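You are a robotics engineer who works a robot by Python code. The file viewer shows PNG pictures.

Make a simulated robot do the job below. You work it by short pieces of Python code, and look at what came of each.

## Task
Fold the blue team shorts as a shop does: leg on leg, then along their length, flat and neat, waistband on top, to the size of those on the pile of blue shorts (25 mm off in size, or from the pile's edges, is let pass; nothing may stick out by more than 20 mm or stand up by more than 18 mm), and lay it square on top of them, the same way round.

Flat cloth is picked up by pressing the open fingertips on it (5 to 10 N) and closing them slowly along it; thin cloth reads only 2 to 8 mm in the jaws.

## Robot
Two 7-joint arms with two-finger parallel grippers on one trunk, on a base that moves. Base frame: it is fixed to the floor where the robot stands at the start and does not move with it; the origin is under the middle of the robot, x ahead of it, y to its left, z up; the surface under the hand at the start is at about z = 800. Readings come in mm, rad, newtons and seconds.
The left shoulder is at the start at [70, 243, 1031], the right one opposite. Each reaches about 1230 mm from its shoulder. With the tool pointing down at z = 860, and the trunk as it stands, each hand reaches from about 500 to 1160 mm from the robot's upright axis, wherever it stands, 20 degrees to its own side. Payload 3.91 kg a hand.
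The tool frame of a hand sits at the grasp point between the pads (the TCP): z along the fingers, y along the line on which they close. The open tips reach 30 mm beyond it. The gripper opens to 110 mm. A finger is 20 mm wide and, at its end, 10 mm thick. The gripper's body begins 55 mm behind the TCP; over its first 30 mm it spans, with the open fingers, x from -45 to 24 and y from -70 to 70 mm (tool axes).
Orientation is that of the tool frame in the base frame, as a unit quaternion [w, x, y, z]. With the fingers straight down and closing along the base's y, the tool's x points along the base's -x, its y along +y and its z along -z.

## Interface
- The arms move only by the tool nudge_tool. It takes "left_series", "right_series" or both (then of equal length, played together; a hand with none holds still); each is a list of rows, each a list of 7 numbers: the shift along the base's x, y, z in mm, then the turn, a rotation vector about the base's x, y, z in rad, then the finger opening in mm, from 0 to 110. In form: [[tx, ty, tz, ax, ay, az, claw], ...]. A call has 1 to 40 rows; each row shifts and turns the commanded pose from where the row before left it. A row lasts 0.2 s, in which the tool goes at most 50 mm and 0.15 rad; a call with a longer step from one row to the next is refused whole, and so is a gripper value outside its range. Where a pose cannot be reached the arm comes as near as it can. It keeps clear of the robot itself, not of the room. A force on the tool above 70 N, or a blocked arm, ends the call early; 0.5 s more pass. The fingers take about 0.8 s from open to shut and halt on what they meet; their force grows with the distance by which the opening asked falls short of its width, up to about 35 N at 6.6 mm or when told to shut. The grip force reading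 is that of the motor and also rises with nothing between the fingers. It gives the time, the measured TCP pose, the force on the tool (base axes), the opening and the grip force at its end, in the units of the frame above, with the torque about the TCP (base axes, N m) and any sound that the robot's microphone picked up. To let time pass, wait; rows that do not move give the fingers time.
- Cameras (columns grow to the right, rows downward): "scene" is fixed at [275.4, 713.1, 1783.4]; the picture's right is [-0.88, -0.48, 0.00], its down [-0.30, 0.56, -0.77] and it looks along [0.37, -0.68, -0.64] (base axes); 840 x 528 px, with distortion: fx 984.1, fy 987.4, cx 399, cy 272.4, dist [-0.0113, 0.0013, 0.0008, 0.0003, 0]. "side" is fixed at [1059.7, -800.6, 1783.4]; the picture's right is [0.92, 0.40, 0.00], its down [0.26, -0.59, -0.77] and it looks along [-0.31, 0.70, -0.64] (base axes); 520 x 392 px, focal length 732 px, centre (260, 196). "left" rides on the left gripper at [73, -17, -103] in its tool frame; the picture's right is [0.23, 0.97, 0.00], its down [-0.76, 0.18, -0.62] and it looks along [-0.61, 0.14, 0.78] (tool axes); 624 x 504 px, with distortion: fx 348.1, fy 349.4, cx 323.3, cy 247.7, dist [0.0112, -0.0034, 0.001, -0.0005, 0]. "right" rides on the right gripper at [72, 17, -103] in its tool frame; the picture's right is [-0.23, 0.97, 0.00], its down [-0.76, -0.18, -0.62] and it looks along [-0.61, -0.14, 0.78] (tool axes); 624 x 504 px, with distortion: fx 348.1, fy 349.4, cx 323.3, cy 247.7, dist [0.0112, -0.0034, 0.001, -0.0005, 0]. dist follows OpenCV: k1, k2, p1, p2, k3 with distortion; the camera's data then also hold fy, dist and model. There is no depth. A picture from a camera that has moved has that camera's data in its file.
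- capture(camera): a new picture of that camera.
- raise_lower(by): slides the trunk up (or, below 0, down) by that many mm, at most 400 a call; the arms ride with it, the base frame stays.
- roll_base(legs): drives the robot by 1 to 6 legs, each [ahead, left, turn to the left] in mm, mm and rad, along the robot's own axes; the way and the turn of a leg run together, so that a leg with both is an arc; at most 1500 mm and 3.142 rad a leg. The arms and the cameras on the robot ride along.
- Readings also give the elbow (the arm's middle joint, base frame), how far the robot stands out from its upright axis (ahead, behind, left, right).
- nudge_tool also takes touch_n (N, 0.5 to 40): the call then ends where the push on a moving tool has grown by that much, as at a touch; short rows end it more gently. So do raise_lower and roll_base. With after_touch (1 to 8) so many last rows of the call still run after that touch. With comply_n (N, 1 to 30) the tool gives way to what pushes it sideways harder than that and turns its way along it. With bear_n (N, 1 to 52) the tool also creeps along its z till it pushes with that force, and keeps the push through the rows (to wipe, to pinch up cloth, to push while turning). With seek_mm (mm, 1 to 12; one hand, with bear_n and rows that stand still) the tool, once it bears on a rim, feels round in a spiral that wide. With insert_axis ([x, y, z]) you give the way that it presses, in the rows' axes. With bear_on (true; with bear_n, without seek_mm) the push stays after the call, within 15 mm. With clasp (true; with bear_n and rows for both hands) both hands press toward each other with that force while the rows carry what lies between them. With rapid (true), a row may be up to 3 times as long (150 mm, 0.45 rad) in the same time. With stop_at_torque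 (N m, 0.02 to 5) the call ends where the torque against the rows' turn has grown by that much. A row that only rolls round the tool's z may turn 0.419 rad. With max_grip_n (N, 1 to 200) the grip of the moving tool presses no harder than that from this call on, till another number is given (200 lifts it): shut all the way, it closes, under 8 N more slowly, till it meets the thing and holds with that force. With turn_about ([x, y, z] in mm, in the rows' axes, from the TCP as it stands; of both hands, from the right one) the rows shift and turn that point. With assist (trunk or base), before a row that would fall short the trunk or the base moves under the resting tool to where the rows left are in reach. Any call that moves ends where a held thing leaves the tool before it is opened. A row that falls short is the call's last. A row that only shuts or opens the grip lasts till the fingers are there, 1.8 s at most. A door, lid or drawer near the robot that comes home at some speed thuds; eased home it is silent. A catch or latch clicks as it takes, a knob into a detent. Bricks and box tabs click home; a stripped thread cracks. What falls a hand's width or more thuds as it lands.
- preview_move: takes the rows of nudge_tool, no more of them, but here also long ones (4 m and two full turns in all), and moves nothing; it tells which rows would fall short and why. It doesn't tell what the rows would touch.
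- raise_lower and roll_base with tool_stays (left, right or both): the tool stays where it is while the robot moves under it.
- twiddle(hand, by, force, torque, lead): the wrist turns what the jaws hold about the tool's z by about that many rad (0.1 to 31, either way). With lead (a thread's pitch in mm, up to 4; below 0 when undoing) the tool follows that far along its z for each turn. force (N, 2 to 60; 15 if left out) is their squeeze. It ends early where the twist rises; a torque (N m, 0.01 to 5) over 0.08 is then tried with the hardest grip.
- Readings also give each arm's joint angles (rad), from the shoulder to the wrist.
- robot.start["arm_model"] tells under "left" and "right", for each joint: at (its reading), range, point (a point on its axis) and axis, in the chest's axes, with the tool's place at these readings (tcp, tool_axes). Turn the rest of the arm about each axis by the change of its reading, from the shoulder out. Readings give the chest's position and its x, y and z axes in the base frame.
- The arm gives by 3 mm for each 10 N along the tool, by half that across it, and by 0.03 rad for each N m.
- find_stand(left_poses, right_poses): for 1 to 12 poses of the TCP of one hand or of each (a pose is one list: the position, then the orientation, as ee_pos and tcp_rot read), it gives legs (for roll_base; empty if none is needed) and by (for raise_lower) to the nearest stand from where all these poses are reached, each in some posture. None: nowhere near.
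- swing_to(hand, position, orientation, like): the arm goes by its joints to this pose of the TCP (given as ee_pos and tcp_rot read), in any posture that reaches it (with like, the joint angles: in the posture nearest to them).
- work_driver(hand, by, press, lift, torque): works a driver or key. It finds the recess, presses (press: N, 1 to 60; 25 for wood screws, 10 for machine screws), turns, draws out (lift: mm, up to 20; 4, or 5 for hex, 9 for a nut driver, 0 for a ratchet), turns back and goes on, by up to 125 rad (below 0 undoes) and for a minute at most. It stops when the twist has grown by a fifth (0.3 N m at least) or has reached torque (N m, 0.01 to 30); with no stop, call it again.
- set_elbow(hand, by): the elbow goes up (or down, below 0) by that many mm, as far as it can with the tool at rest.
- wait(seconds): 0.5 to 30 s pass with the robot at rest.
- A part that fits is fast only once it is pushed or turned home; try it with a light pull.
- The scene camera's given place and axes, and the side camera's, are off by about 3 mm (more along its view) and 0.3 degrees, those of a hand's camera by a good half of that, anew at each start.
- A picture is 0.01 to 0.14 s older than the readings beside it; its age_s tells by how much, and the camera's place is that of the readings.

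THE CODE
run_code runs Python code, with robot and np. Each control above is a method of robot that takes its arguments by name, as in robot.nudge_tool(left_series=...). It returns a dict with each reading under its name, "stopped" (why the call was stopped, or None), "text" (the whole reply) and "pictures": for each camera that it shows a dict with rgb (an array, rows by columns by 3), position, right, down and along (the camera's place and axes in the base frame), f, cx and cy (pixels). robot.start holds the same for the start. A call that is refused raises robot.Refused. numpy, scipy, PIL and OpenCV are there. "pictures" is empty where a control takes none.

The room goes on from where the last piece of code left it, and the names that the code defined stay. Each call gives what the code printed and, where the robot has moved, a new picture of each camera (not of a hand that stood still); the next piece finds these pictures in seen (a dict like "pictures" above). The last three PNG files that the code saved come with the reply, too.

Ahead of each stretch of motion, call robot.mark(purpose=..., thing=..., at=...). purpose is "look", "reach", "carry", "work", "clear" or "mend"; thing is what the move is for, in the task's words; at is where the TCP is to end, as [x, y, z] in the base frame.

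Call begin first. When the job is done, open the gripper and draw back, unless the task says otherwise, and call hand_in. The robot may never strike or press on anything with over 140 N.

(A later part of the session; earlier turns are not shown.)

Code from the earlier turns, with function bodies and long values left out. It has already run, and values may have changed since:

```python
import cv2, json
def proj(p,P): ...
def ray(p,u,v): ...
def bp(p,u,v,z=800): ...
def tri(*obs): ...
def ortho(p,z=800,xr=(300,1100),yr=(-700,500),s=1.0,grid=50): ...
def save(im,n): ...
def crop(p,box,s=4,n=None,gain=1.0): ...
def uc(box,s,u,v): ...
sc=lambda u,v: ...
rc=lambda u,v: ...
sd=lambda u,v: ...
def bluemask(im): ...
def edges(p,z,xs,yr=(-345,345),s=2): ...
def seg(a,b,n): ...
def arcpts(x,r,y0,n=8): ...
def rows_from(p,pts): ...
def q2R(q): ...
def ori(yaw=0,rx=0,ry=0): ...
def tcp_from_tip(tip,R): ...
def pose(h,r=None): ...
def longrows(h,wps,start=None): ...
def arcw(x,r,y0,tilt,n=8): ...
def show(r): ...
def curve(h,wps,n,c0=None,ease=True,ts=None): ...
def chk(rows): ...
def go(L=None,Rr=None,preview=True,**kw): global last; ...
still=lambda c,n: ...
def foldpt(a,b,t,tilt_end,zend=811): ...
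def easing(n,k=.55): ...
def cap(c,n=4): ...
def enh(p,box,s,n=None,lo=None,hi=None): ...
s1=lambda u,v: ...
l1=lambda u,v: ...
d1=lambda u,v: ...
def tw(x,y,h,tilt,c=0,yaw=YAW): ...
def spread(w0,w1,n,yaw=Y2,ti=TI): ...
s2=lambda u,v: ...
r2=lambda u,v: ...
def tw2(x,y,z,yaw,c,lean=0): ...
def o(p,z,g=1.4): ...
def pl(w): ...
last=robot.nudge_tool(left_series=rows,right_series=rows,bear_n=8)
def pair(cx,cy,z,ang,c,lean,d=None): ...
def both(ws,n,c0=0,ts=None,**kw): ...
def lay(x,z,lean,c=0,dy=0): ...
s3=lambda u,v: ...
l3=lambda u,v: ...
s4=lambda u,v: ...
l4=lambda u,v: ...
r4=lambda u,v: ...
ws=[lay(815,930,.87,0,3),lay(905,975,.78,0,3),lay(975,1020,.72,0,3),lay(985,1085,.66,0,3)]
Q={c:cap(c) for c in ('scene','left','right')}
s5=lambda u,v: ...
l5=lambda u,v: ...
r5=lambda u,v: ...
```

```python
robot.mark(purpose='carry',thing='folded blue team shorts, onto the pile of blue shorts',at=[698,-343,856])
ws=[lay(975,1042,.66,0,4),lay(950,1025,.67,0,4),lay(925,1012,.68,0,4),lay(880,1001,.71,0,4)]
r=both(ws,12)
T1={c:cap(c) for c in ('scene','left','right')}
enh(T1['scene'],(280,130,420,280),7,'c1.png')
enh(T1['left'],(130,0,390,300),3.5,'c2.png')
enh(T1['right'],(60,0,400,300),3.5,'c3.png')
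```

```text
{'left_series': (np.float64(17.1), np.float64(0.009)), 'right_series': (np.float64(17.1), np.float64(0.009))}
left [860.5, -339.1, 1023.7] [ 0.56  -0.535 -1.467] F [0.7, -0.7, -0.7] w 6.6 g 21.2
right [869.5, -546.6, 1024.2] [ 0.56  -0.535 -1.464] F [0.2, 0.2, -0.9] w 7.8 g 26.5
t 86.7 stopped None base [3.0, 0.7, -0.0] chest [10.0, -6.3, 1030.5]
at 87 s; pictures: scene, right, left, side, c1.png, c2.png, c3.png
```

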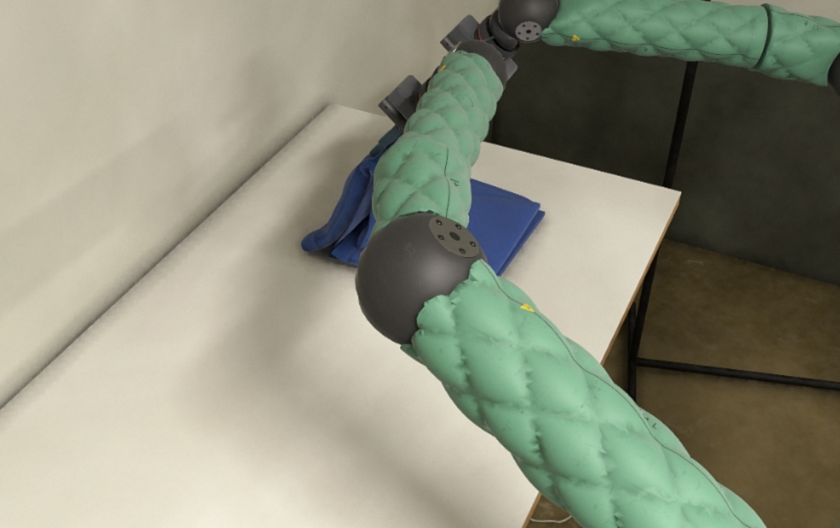

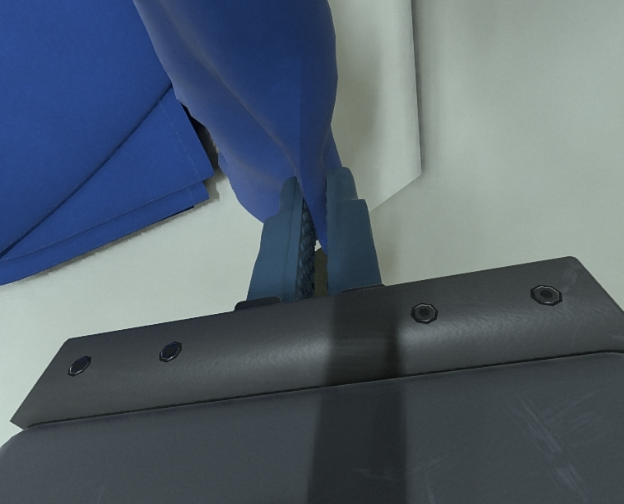

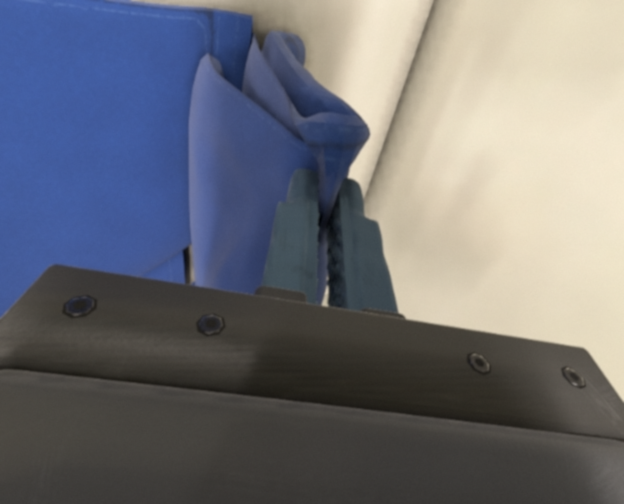

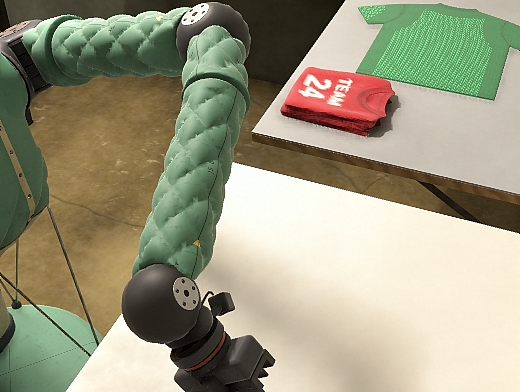

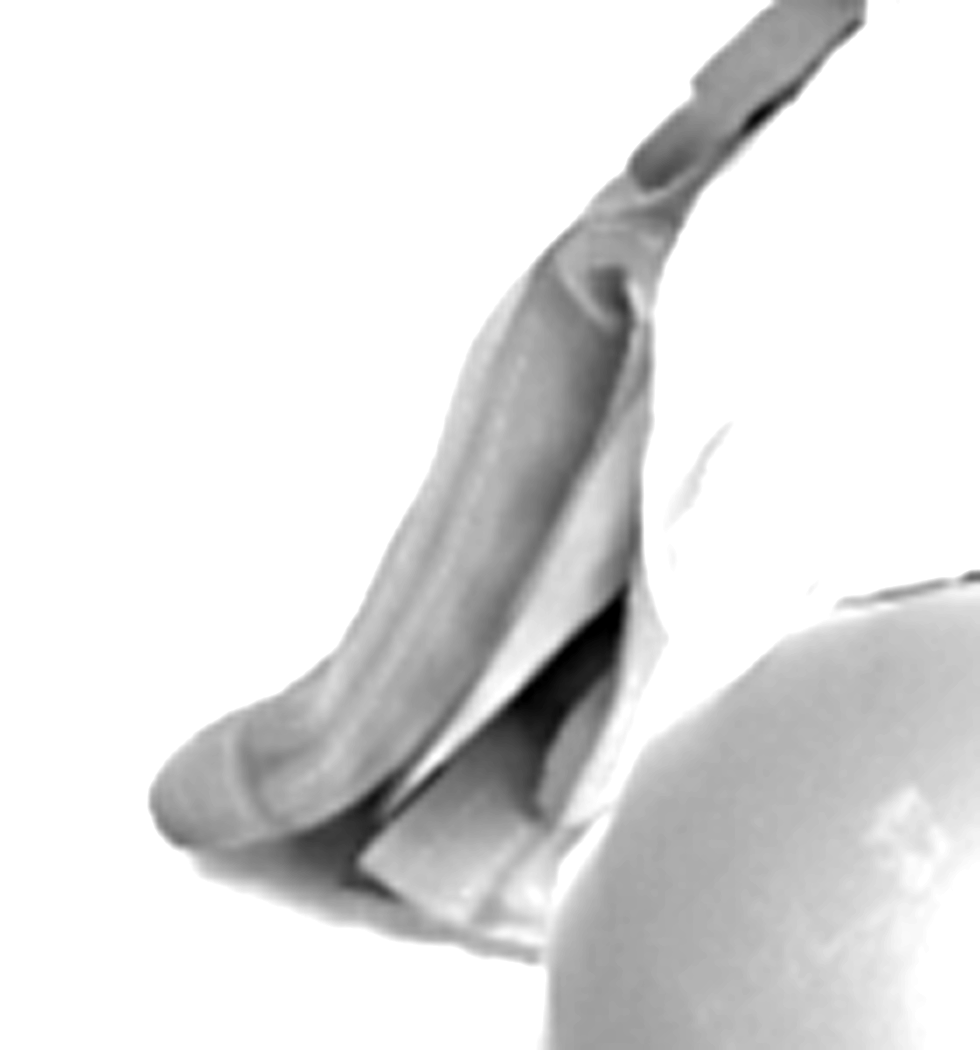

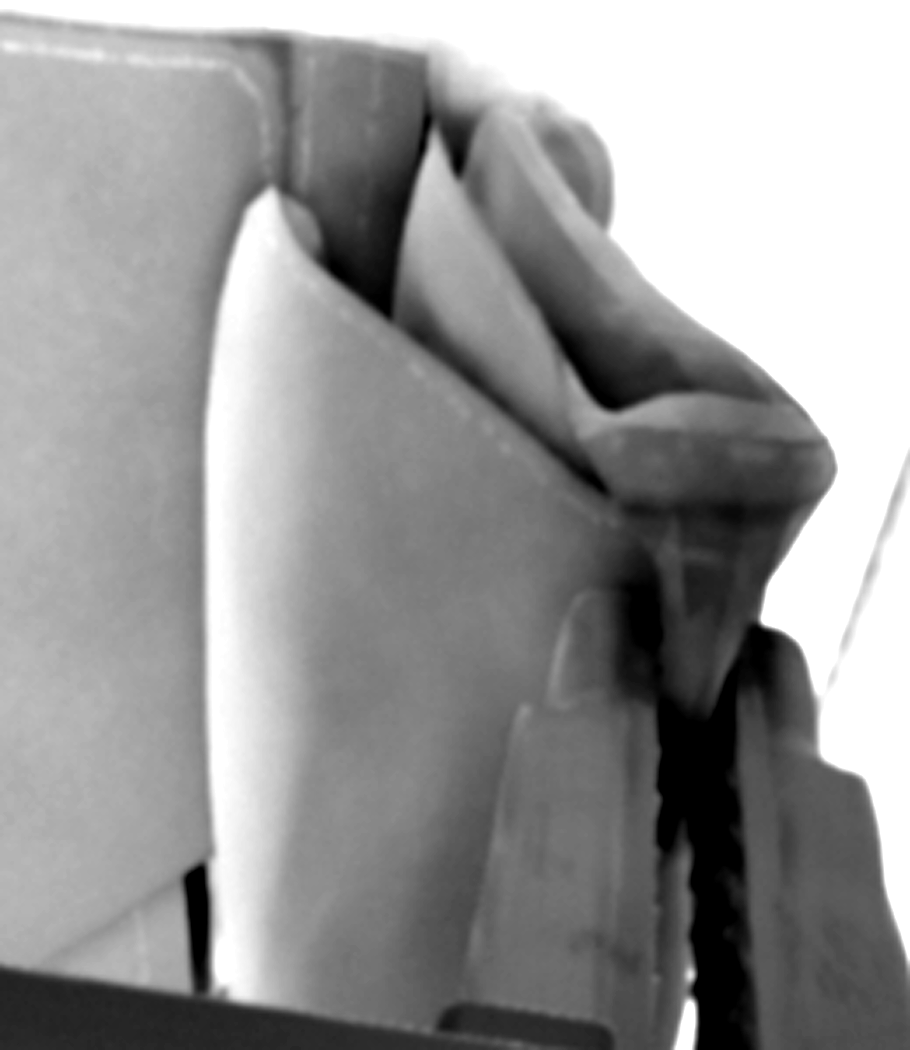

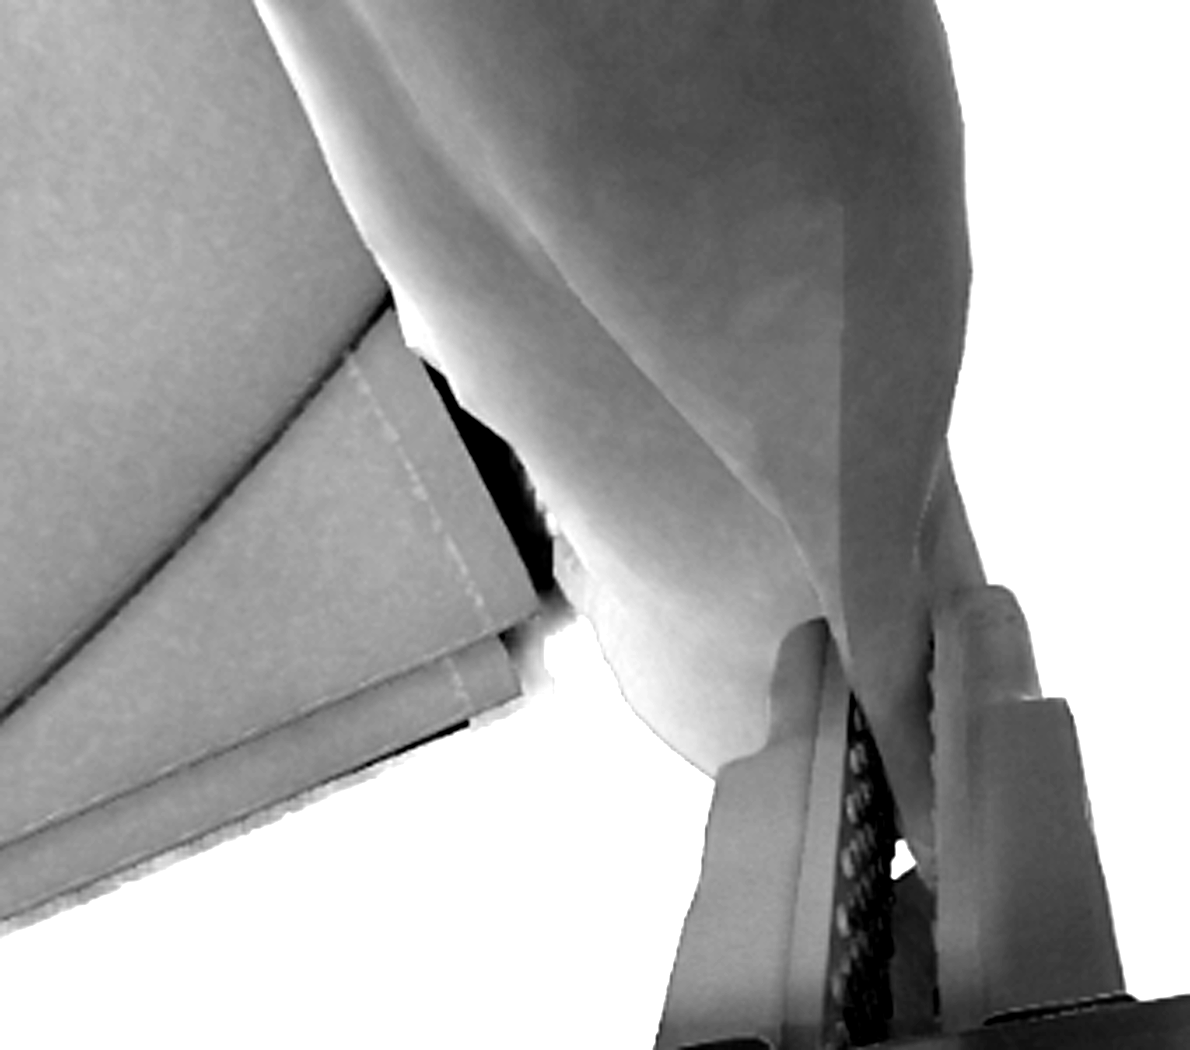

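```python
s6=lambda u,v:(T1['scene'],*uc((280,130),7,u,v)); l6=lambda u,v:(T1['left'],*uc((130,0),3.5,u,v)); r6=lambda u,v:(T1['right'],*uc((60,0),3.5,u,v))
print('pile A',tri(s6(360,860),l6(428,52)))
print('inner leg corner',tri(s6(388,812),l6(435,125)))
print('outer leg corner',tri(s6(540,812),l6(300,205)))
print('waist spine end',tri(s6(152,800),l6(590,135)))
U={c:cap(c,8) for c in ('scene','left')}
a=enh(U['scene'],(320,220,380,270),14); b=enh(U['left'],(225,5,295,75),10)
save(np.hstack([a,b]),'c1.png')
```

```text
pile A (array([ 949.32956318, -302.9630343 ,  820.69999647]), [array([-0.3, -0.3]), array([-0.8, -0.2])])
inner leg corner (array([ 949.58958772, -315.52501346,  825.8342045 ]), [array([-0.4, -0.4]), array([-1.1, -0.3])])
outer leg corner (array([ 921.4260274 , -335.59227423,  822.16623791]), [array([-0.2, -0.2]), array([-0.7, -0.1])])
waist spine end (array([1012.7992933 , -315.59950321,  803.88900463]), [array([0.5, 0.5]), array([1.3, 0.4])])
at 87 s; pictures: c1.png
```

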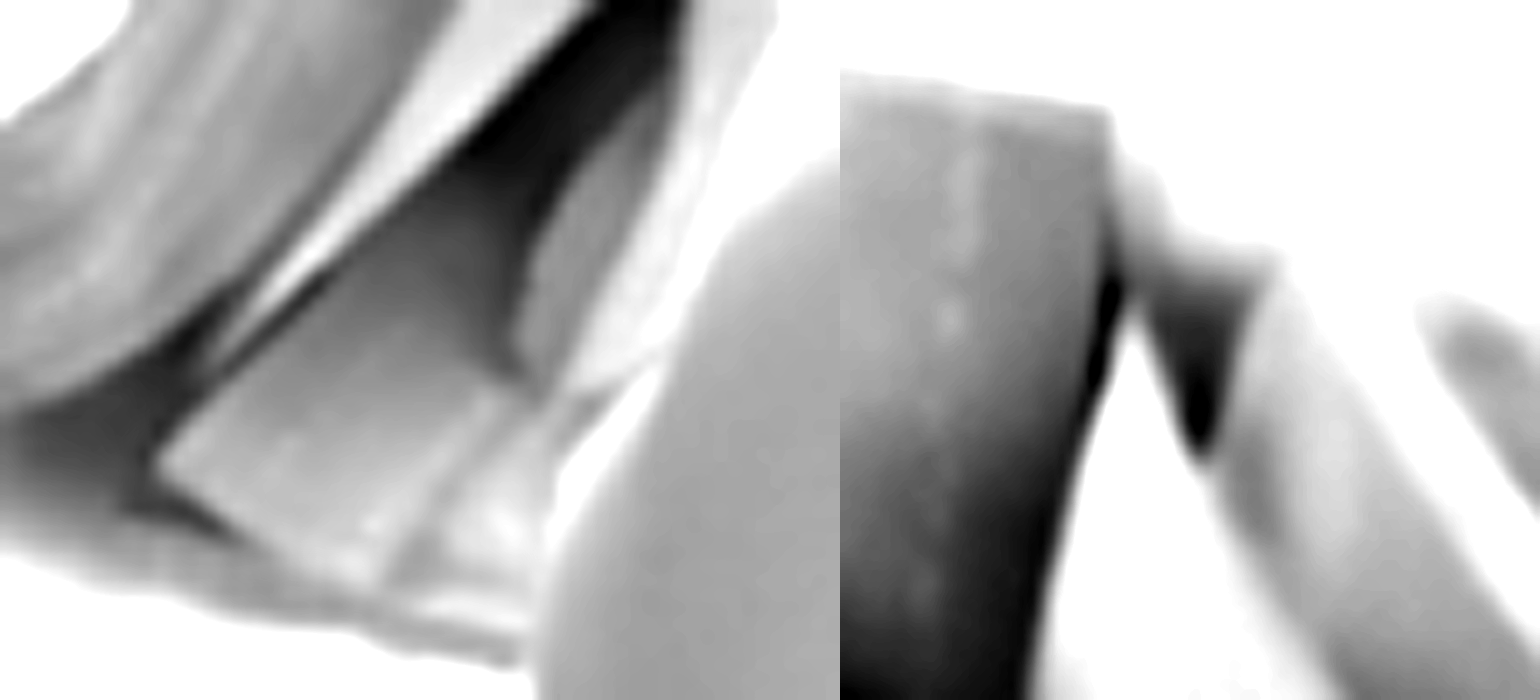

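```python
robot.mark(purpose='mend',thing='folded blue team shorts: free the inner hem from the pile edge',at=[882,-339,1055])
r=both([lay(898,1012,.70,0,4),lay(902,1032,.69,0,4)],5)
T2={c:cap(c) for c in ('scene','left','right')}
enh(T2['scene'],(280,130,420,280),7,'c1.png')
enh(T2['left'],(130,0,390,300),3.5,'c2.png')
```

```text
{'left_series': (np.float64(9.8), np.float64(0.005)), 'right_series': (np.float64(9.6), np.float64(0.005))}
left [882.7, -340.2, 1054.8] [ 0.549 -0.528 -1.468] F [0.4, -0.8, -0.7] w 6.6 g 20.6
right [890.4, -547.0, 1054.5] [ 0.546 -0.53  -1.465] F [0.0, -0.1, -1.5] w 7.8 g 27.2
t 88.6 stopped None base [3.0, 0.7, -0.0] chest [10.3, -6.2, 1030.5]
at 91 s; pictures: scene, right, left, side, c1.png, c2.png
```

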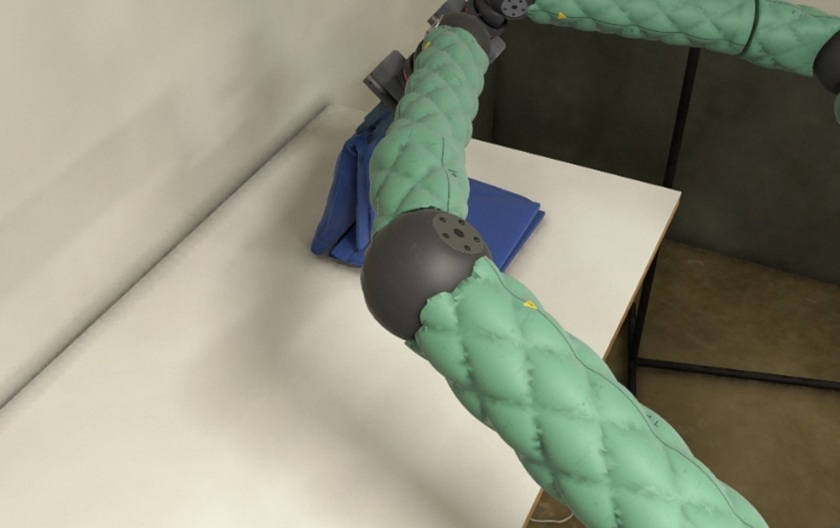

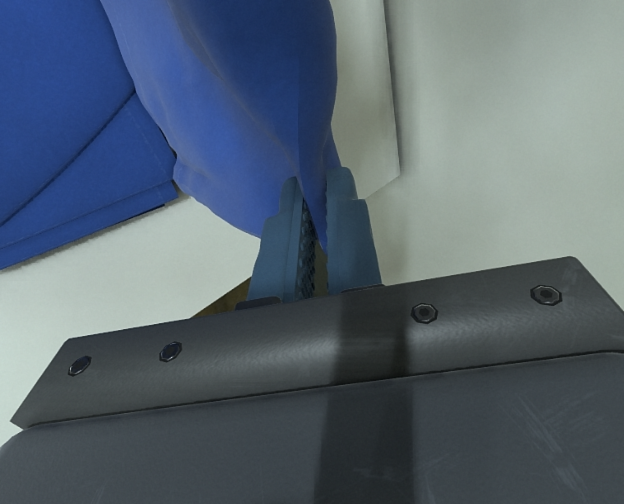

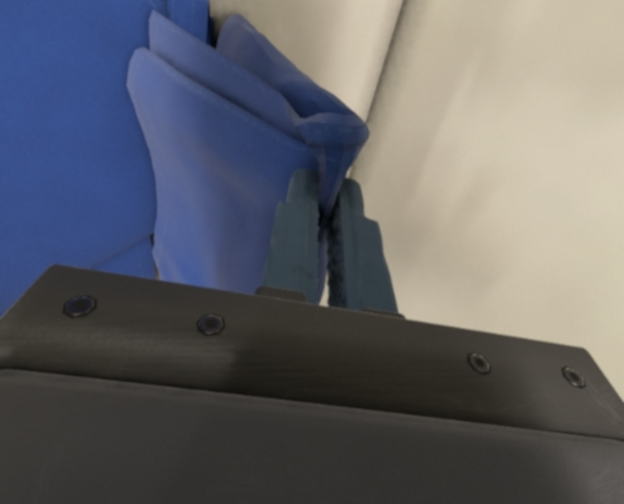

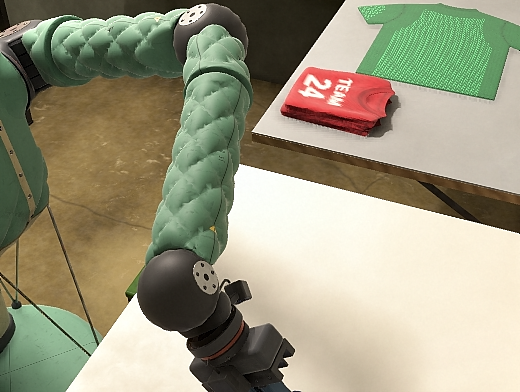

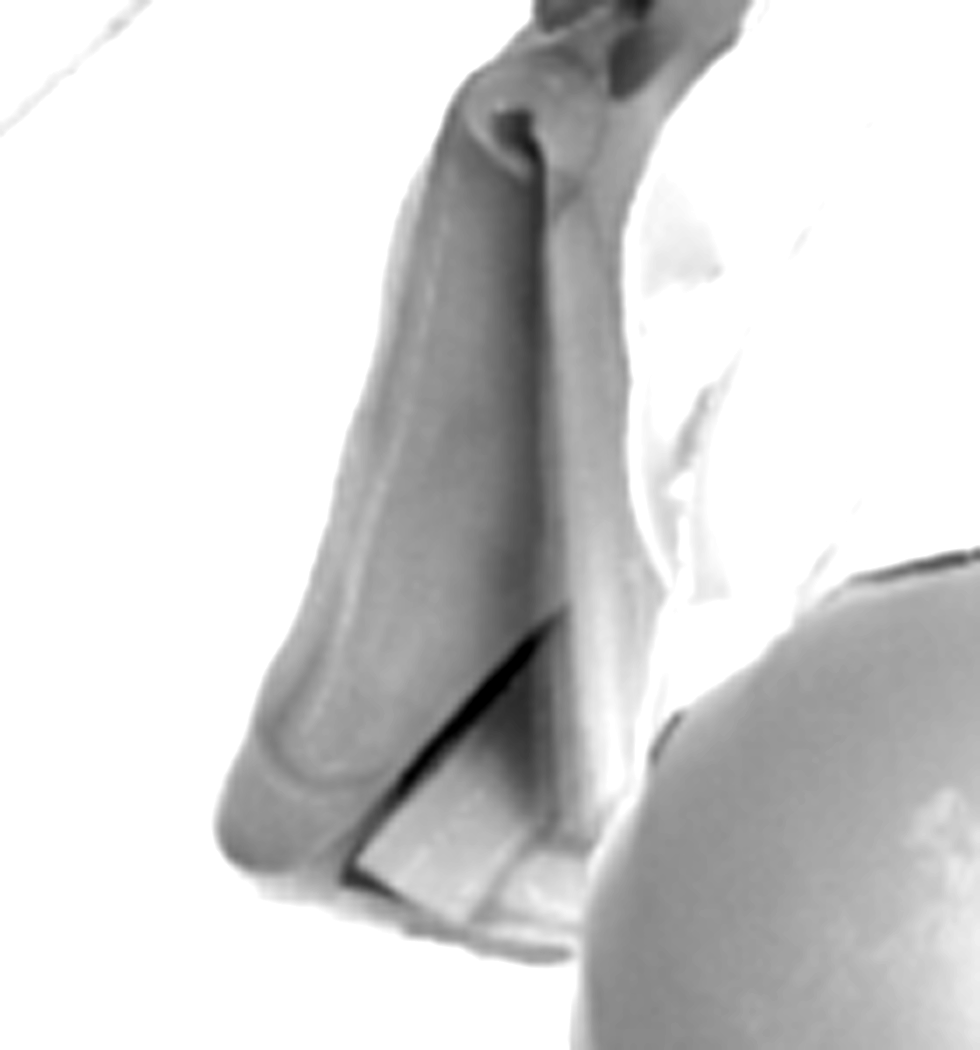

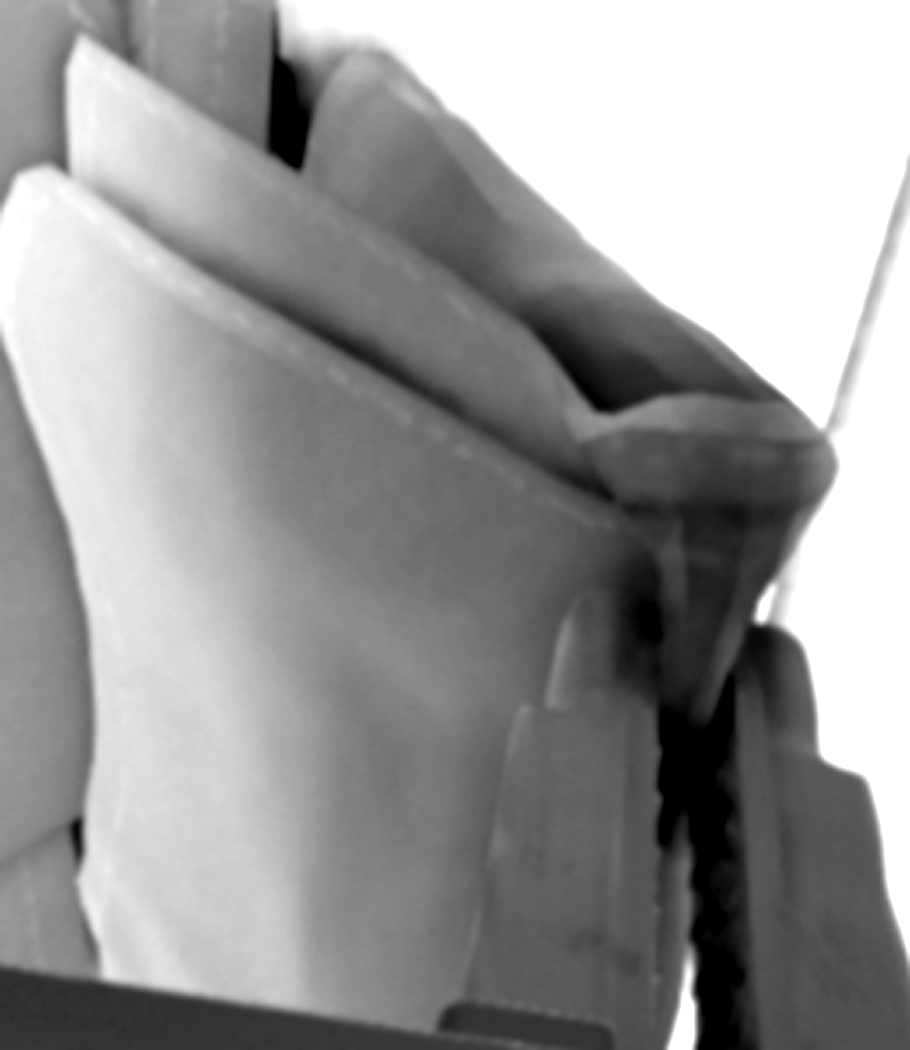

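```python
robot.mark(purpose='carry',thing='folded blue team shorts, onto the pile of blue shorts',at=[698,-343,856])
r=both([lay(917,1020,.69,0,4),lay(912,1007,.70,0,4),lay(875,997,.74,0,4),lay(832,972,.80,0,4)],11)
T3={c:cap(c) for c in ('scene','left','right')}
enh(T3['scene'],(280,130,460,280),6,'c1.png')
enh(T3['left'],(130,0,430,300),3.5,'c2.png')
```

```text
{'left_series': (np.float64(16.0), np.float64(0.016)), 'right_series': (np.float64(16.0), np.float64(0.016))}
left [810.6, -340.6, 994.1] [ 0.635 -0.608 -1.443] F [0.5, -0.3, -0.4] w 6.6 g 21.0
right [818.7, -547.6, 993.6] [ 0.631 -0.606 -1.444] F [0.0, -0.1, -1.1] w 7.8 g 27.2
t 93.4 stopped None base [3.0, 0.7, -0.0] chest [9.3, -6.5, 1029.7]
at 94 s; pictures: scene, right, left, side, c1.png, c2.png
```

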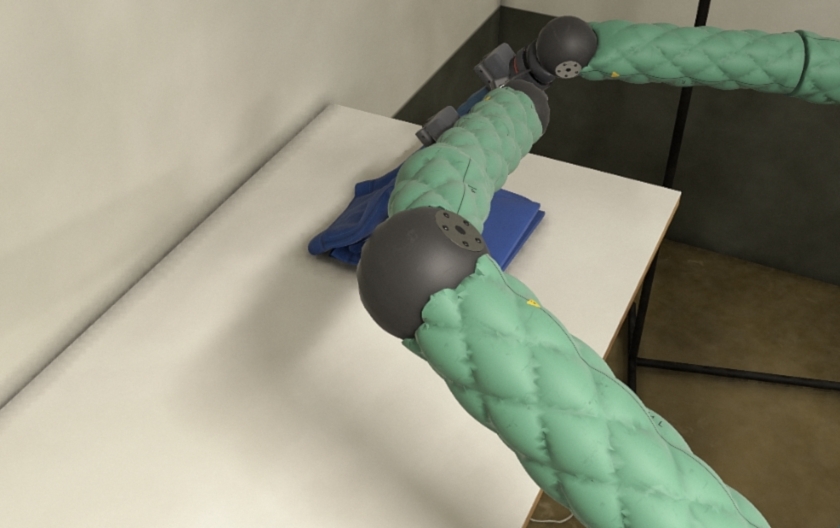

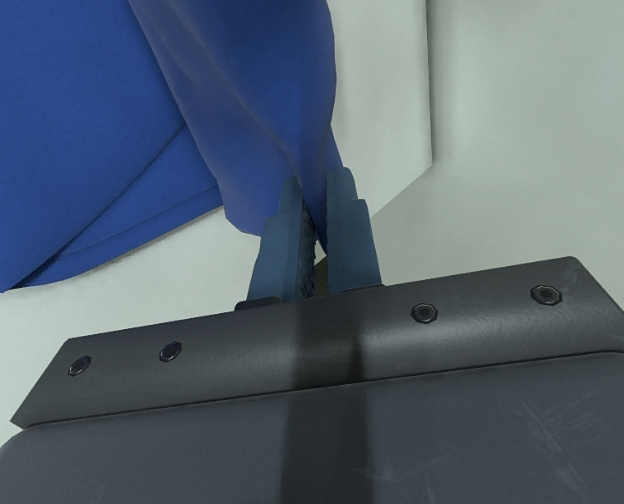

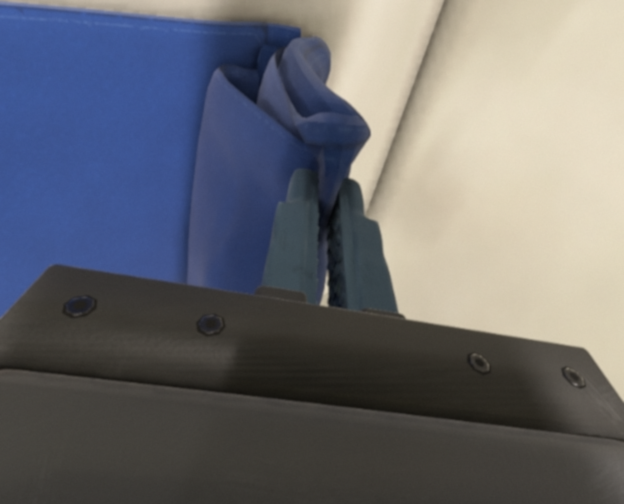

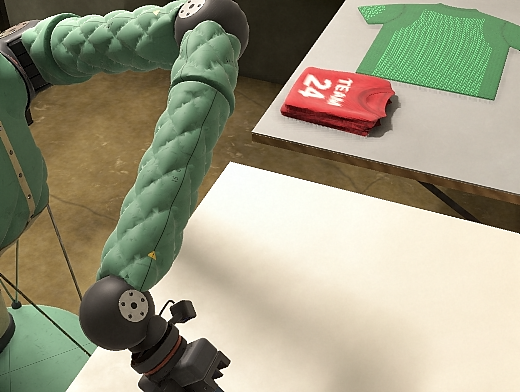

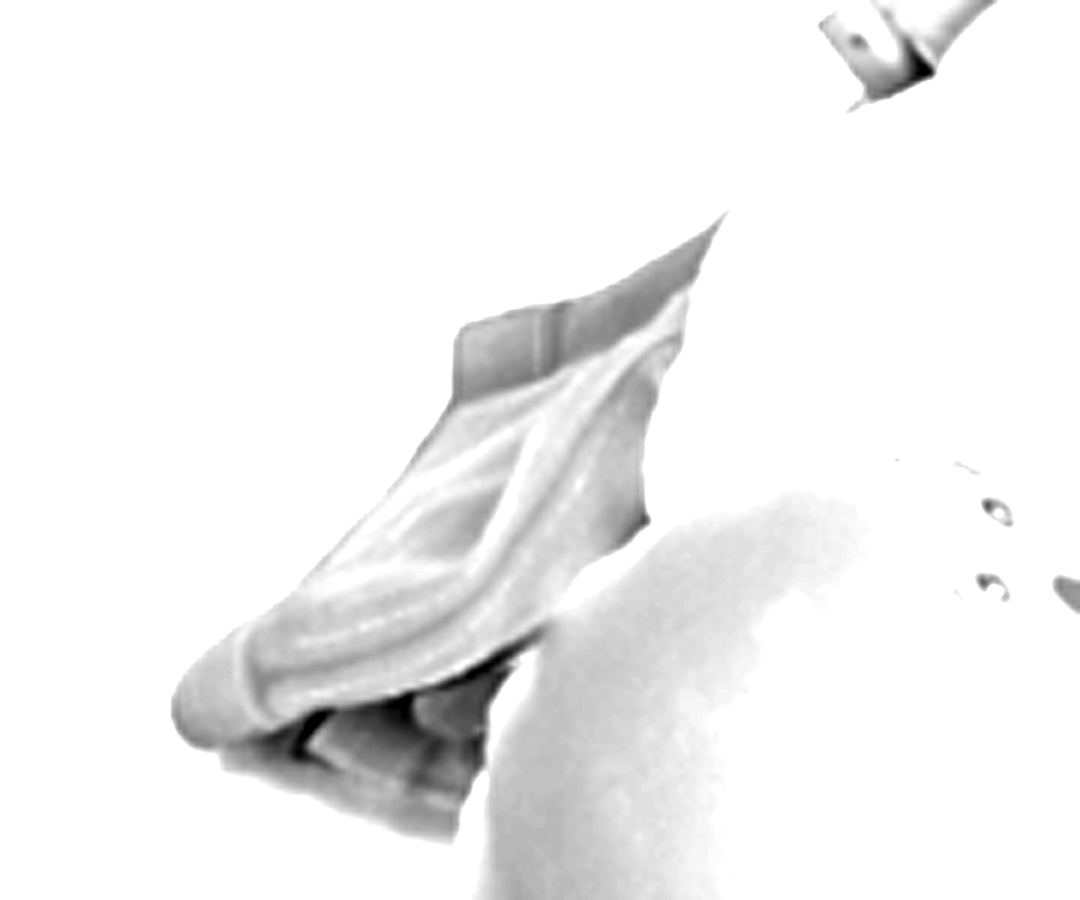

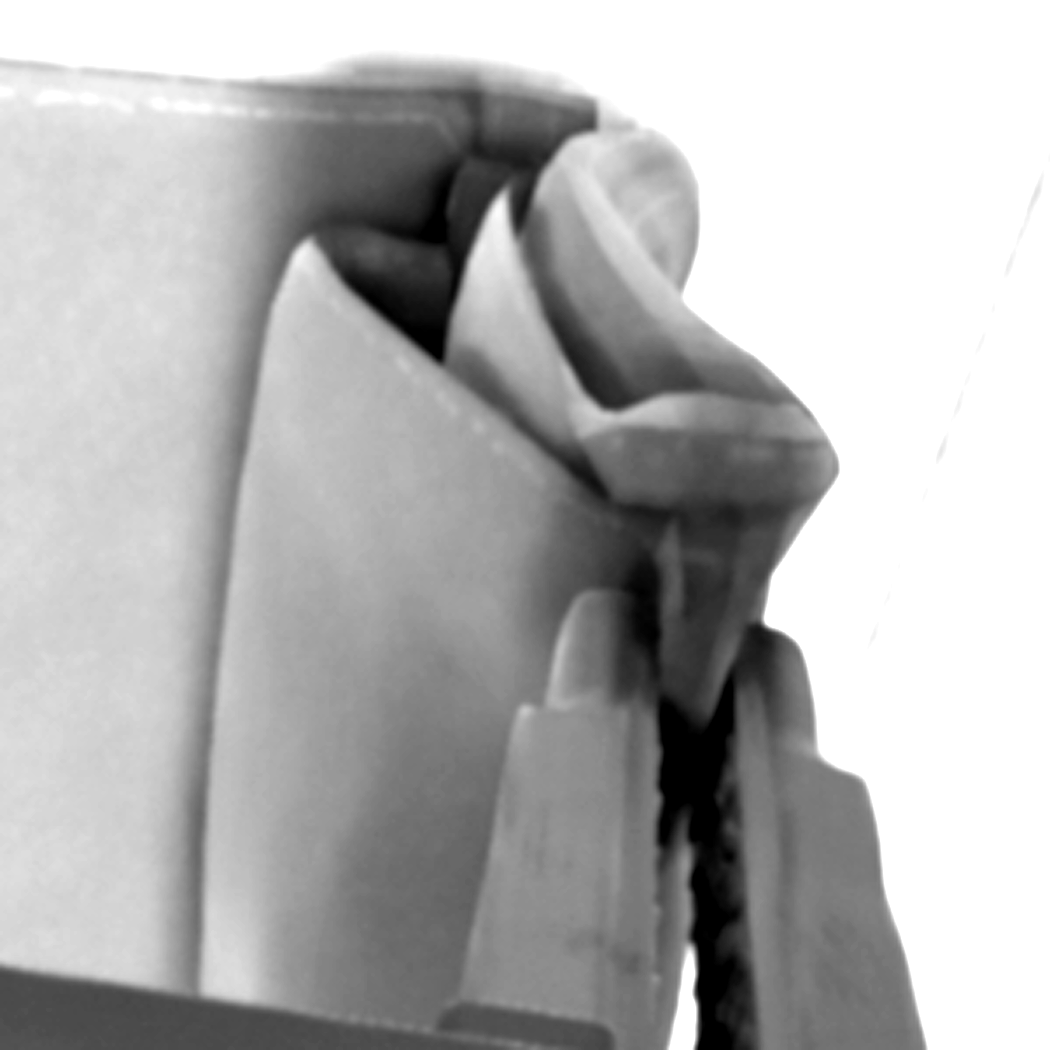

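```python
U={c:cap(c,8) for c in ('scene','left')}
def enh2(p,box,s,lo,hi):
    im=cv2.resize(p['rgb'][box[1]:box[3],box[0]:box[2]],None,fx=s,fy=s,interpolation=cv2.INTER_CUBIC).astype(float)[...,2]
    return np.clip((im-lo)/(hi-lo)*255,0,255).astype(np.uint8)
a=enh2(U['scene'],(320,220,380,275),13,10,110); b=enh2(U['left'],(205,15,305,115),7.15,10,130)
save(np.hstack([a,b[:len(a)]]),'c1.png')
s7=lambda u,v:(T3['scene'],*uc((280,130),6,u,v)); l7=lambda u,v:(T3['left'],*uc((130,0),3.5,u,v))
print('pile A',tri(s7(308,745),l7(597,100)))
print('waist spine end',tri(s7(172,710),l7(675,150)))
for uv in [(470,160),(450,235),(505,190),(310,238),(445,250)]: print(uv,bp(*l7(*uv),822).round(),bp(*l7(*uv),835).round())
for uv in [(415,705),(450,735),(490,730)]: print(uv,bp(*s7(*uv),822).round(),bp(*s7(*uv),830).round())
```

```text
pile A (array([ 950.50070271, -303.56274734,  818.76659235]), [array([-0.6, -1.1]), array([-2.2, -1.2])])
waist spine end (array([ 999.56595412, -314.05040497,  802.9263549 ]), [array([ 0. , -0.1]), array([-0.2, -0.1])])
(470, 160) [ 916. -319.  822.] [ 906. -316.  835.]
(450, 235) [ 914. -334.  822.] [ 903. -330.  835.]
(505, 190) [ 927. -324.  822.] [ 916. -321.  835.]
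(310, 238) [ 879. -336.  822.] [ 870. -333.  835.]
(445, 250) [ 913. -337.  822.] [ 902. -333.  835.]
(415, 705) [ 930. -326.  822.] [ 925. -318.  830.]
(450, 735) [ 916. -320.  822.] [ 910. -311.  830.]
(490, 730) [ 907. -327.  822.] [ 902. -318.  830.]
at 94 s; pictures: c1.png
```

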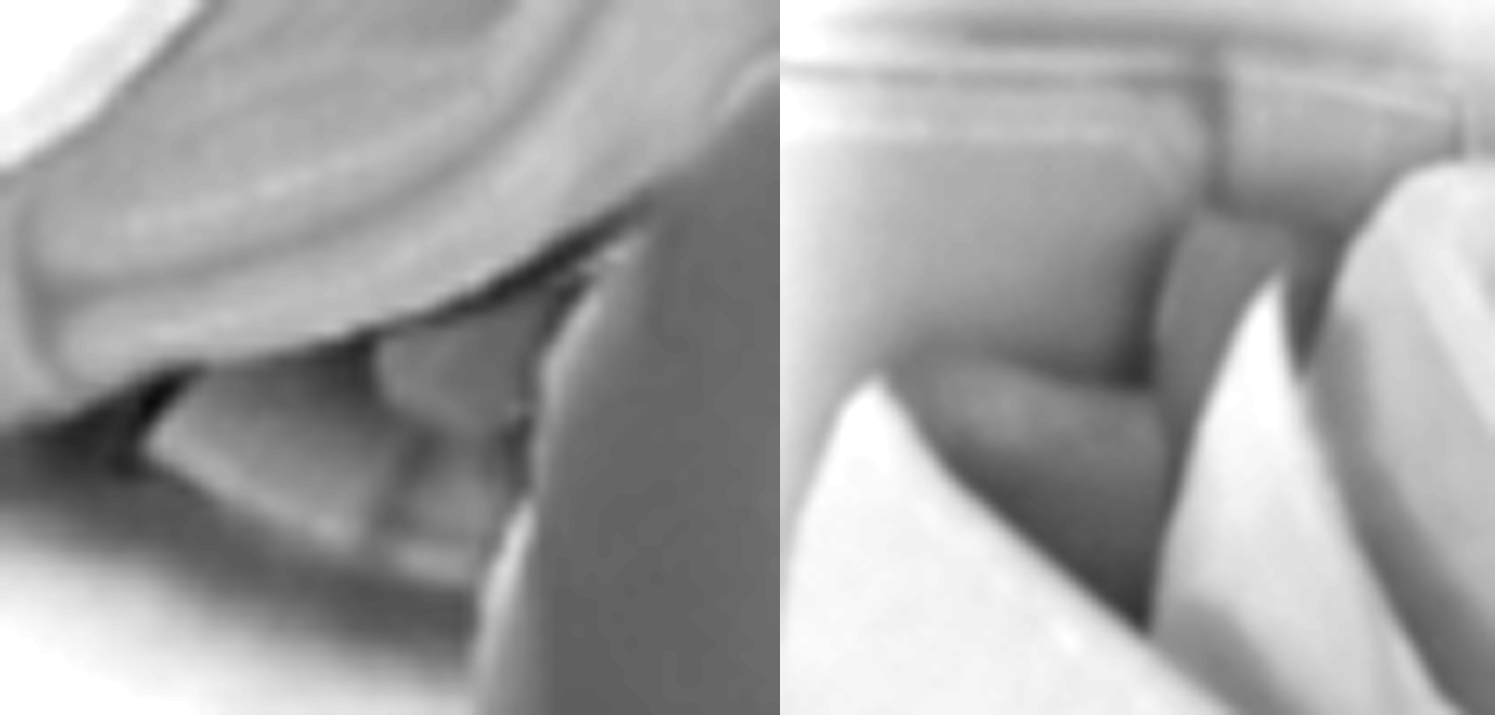

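```python
r=both([lay(790,924,.87,0,4),lay(762,884,.94,0,4),lay(746,862,.98,0,4)],10)
T4={c:cap(c) for c in ('scene','left','right')}
enh(T4['scene'],(290,140,500,285),5.5,'c1.png')
enh(T4['left'],(130,20,500,300),3.3,'c2.png')
```

```text
{'left_series': (np.float64(18.5), np.float64(0.025)), 'right_series': (np.float64(18.5), np.float64(0.025))}
left [721.3, -342.5, 878.0] [ 0.775 -0.752 -1.397] F [1.1, -0.3, 0.1] w 6.6 g 20.9
right [729.0, -549.2, 878.8] [ 0.78  -0.748 -1.399] F [0.1, -0.5, -0.5] w 7.8 g 27.5
t 96.2 stopped None base [3.0, 0.7, -0.0] chest [8.1, -6.7, 1030.7]
at 103 s; pictures: scene, right, left, side, c1.png, c2.png
```

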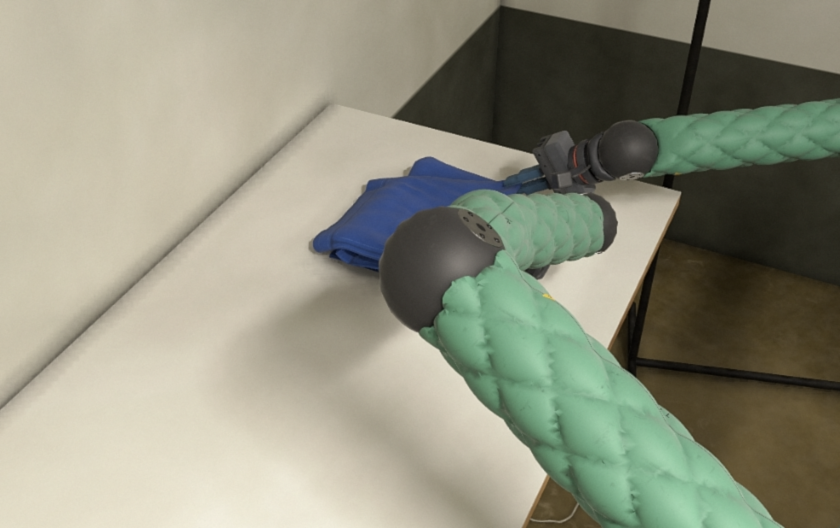

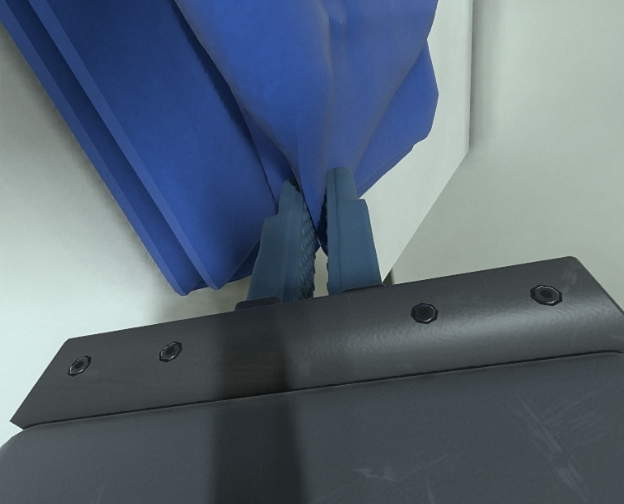

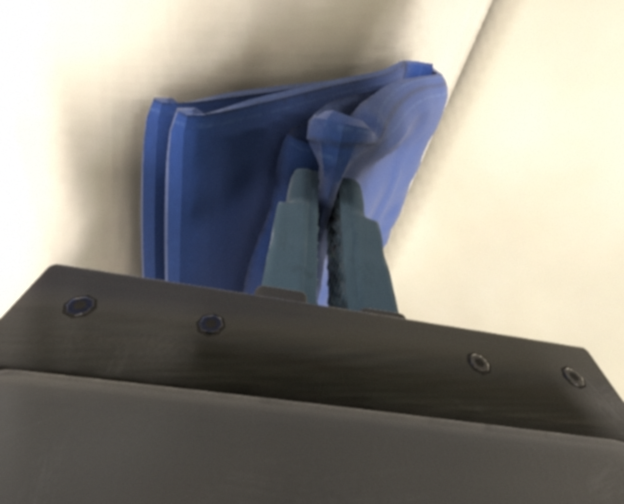

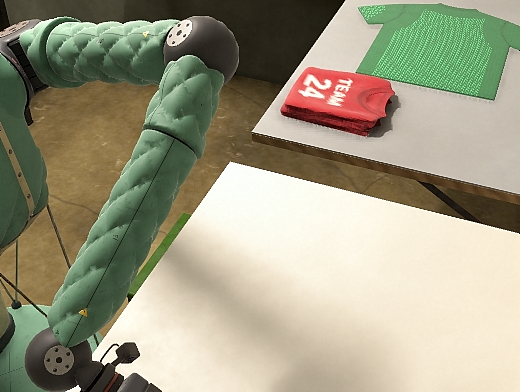

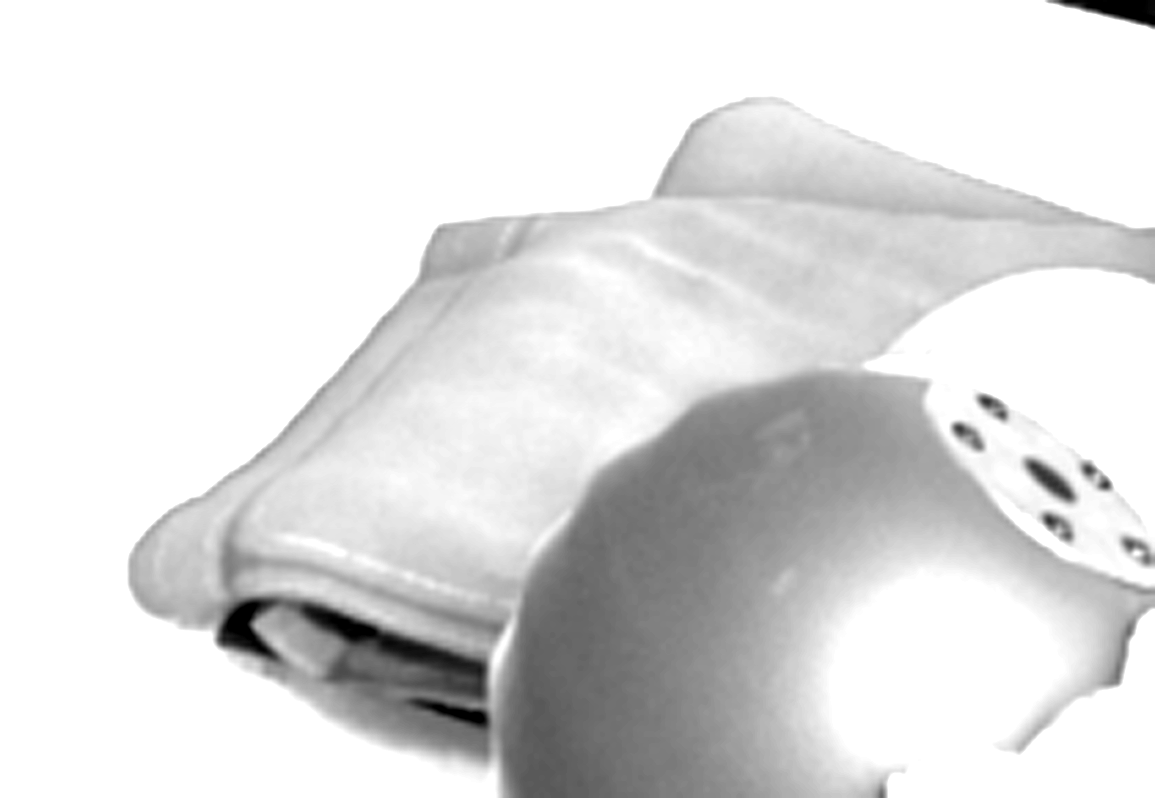

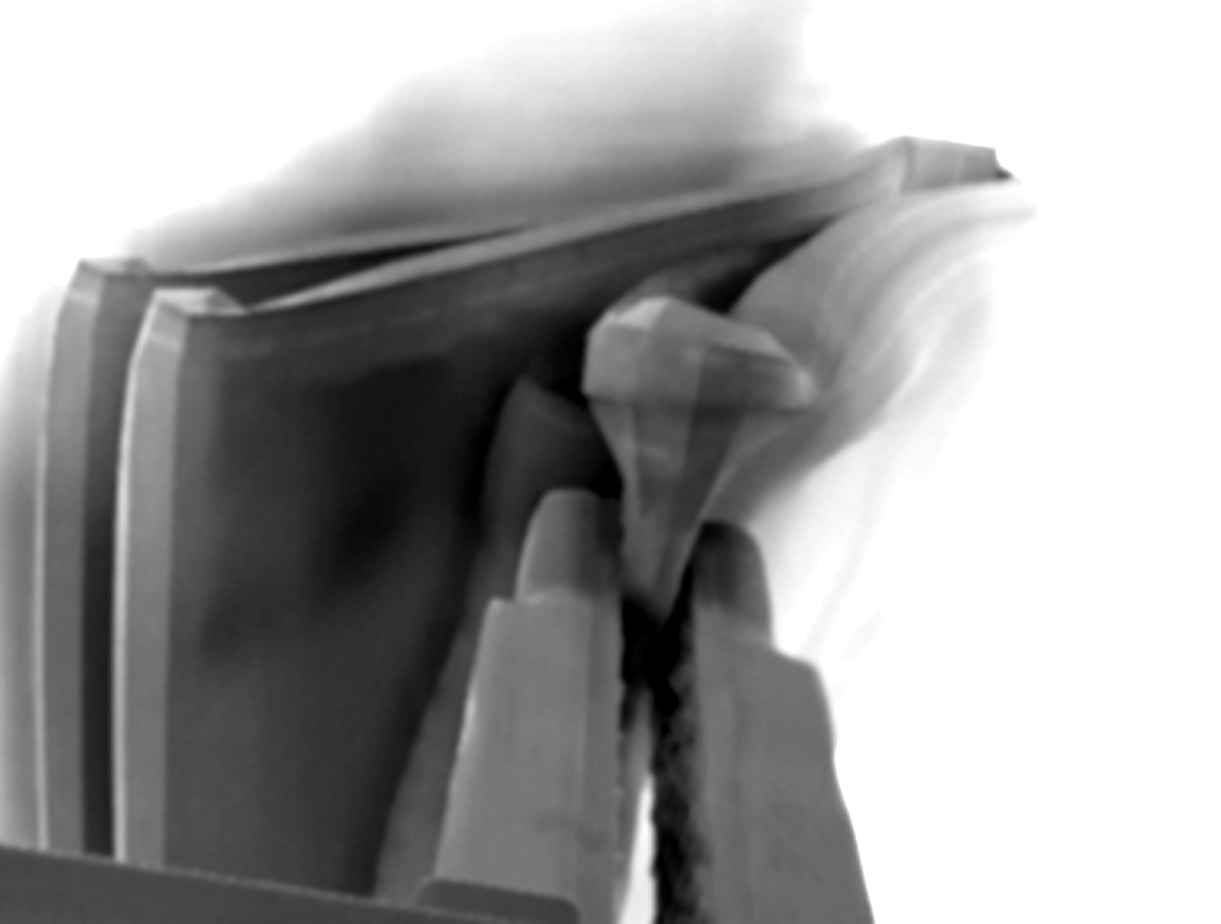

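```python
V={c:cap(c,8) for c in ('scene','left','right')}
s8=lambda u,v:(T4['scene'],*uc((290,140),5.5,u,v)); l8=lambda u,v:(T4['left'],*uc((130,20),3.3,u,v))
print('pile A',tri(s8(252,625),l8(995,150)))
print('pile seam',tri(s8(325,680),l8(905,137)))
save(enh2(V['scene'],(305,210,395,280),13,10,150),'c1.png')
save(enh2(V['scene'],(380,145,500,210),10,60,160),'c2.png')
save(enh2(V['right'],(300,0,460,220),5,60,200),'c3.png')
for uv in [(428,38),(438,95),(429,135),(410,150)]: print(uv,bp(V['right'],*uv,830).round(),bp(V['right'],*uv,845).round())
for uv in [(655,195),(692,125),(750,98),(790,102)]: print(uv,bp(*s8(*uv),830).round(),bp(*s8(*uv),845).round())
```

```text
pile A (array([ 938.15237314, -300.48779536,  828.77720468]), [array([ 0.4, -2.2]), array([-2. , -3.8])])
pile seam (array([ 916.33874903, -302.94870788,  814.26419026]), [array([ 0.2, -1.6]), array([-1.7, -2.8])])
(428, 38) [ 959. -528.  830.] [ 920. -522.  845.]
(438, 95) [ 980. -578.  830.] [ 938. -566.  845.]
(429, 135) [ 955. -606.  830.] [ 916. -590.  845.]
(410, 150) [ 912. -601.  830.] [ 878. -586.  845.]
(655, 195) [ 936. -540.  830.] [ 926. -520.  845.]
(692, 125) [ 945. -580.  830.] [ 934. -560.  845.]
(750, 98) [ 936. -603.  830.] [ 925. -583.  845.]
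(790, 102) [ 923. -607.  830.] [ 913. -587.  845.]
at 103 s; pictures: c1.png, c2.png, c3.png
```

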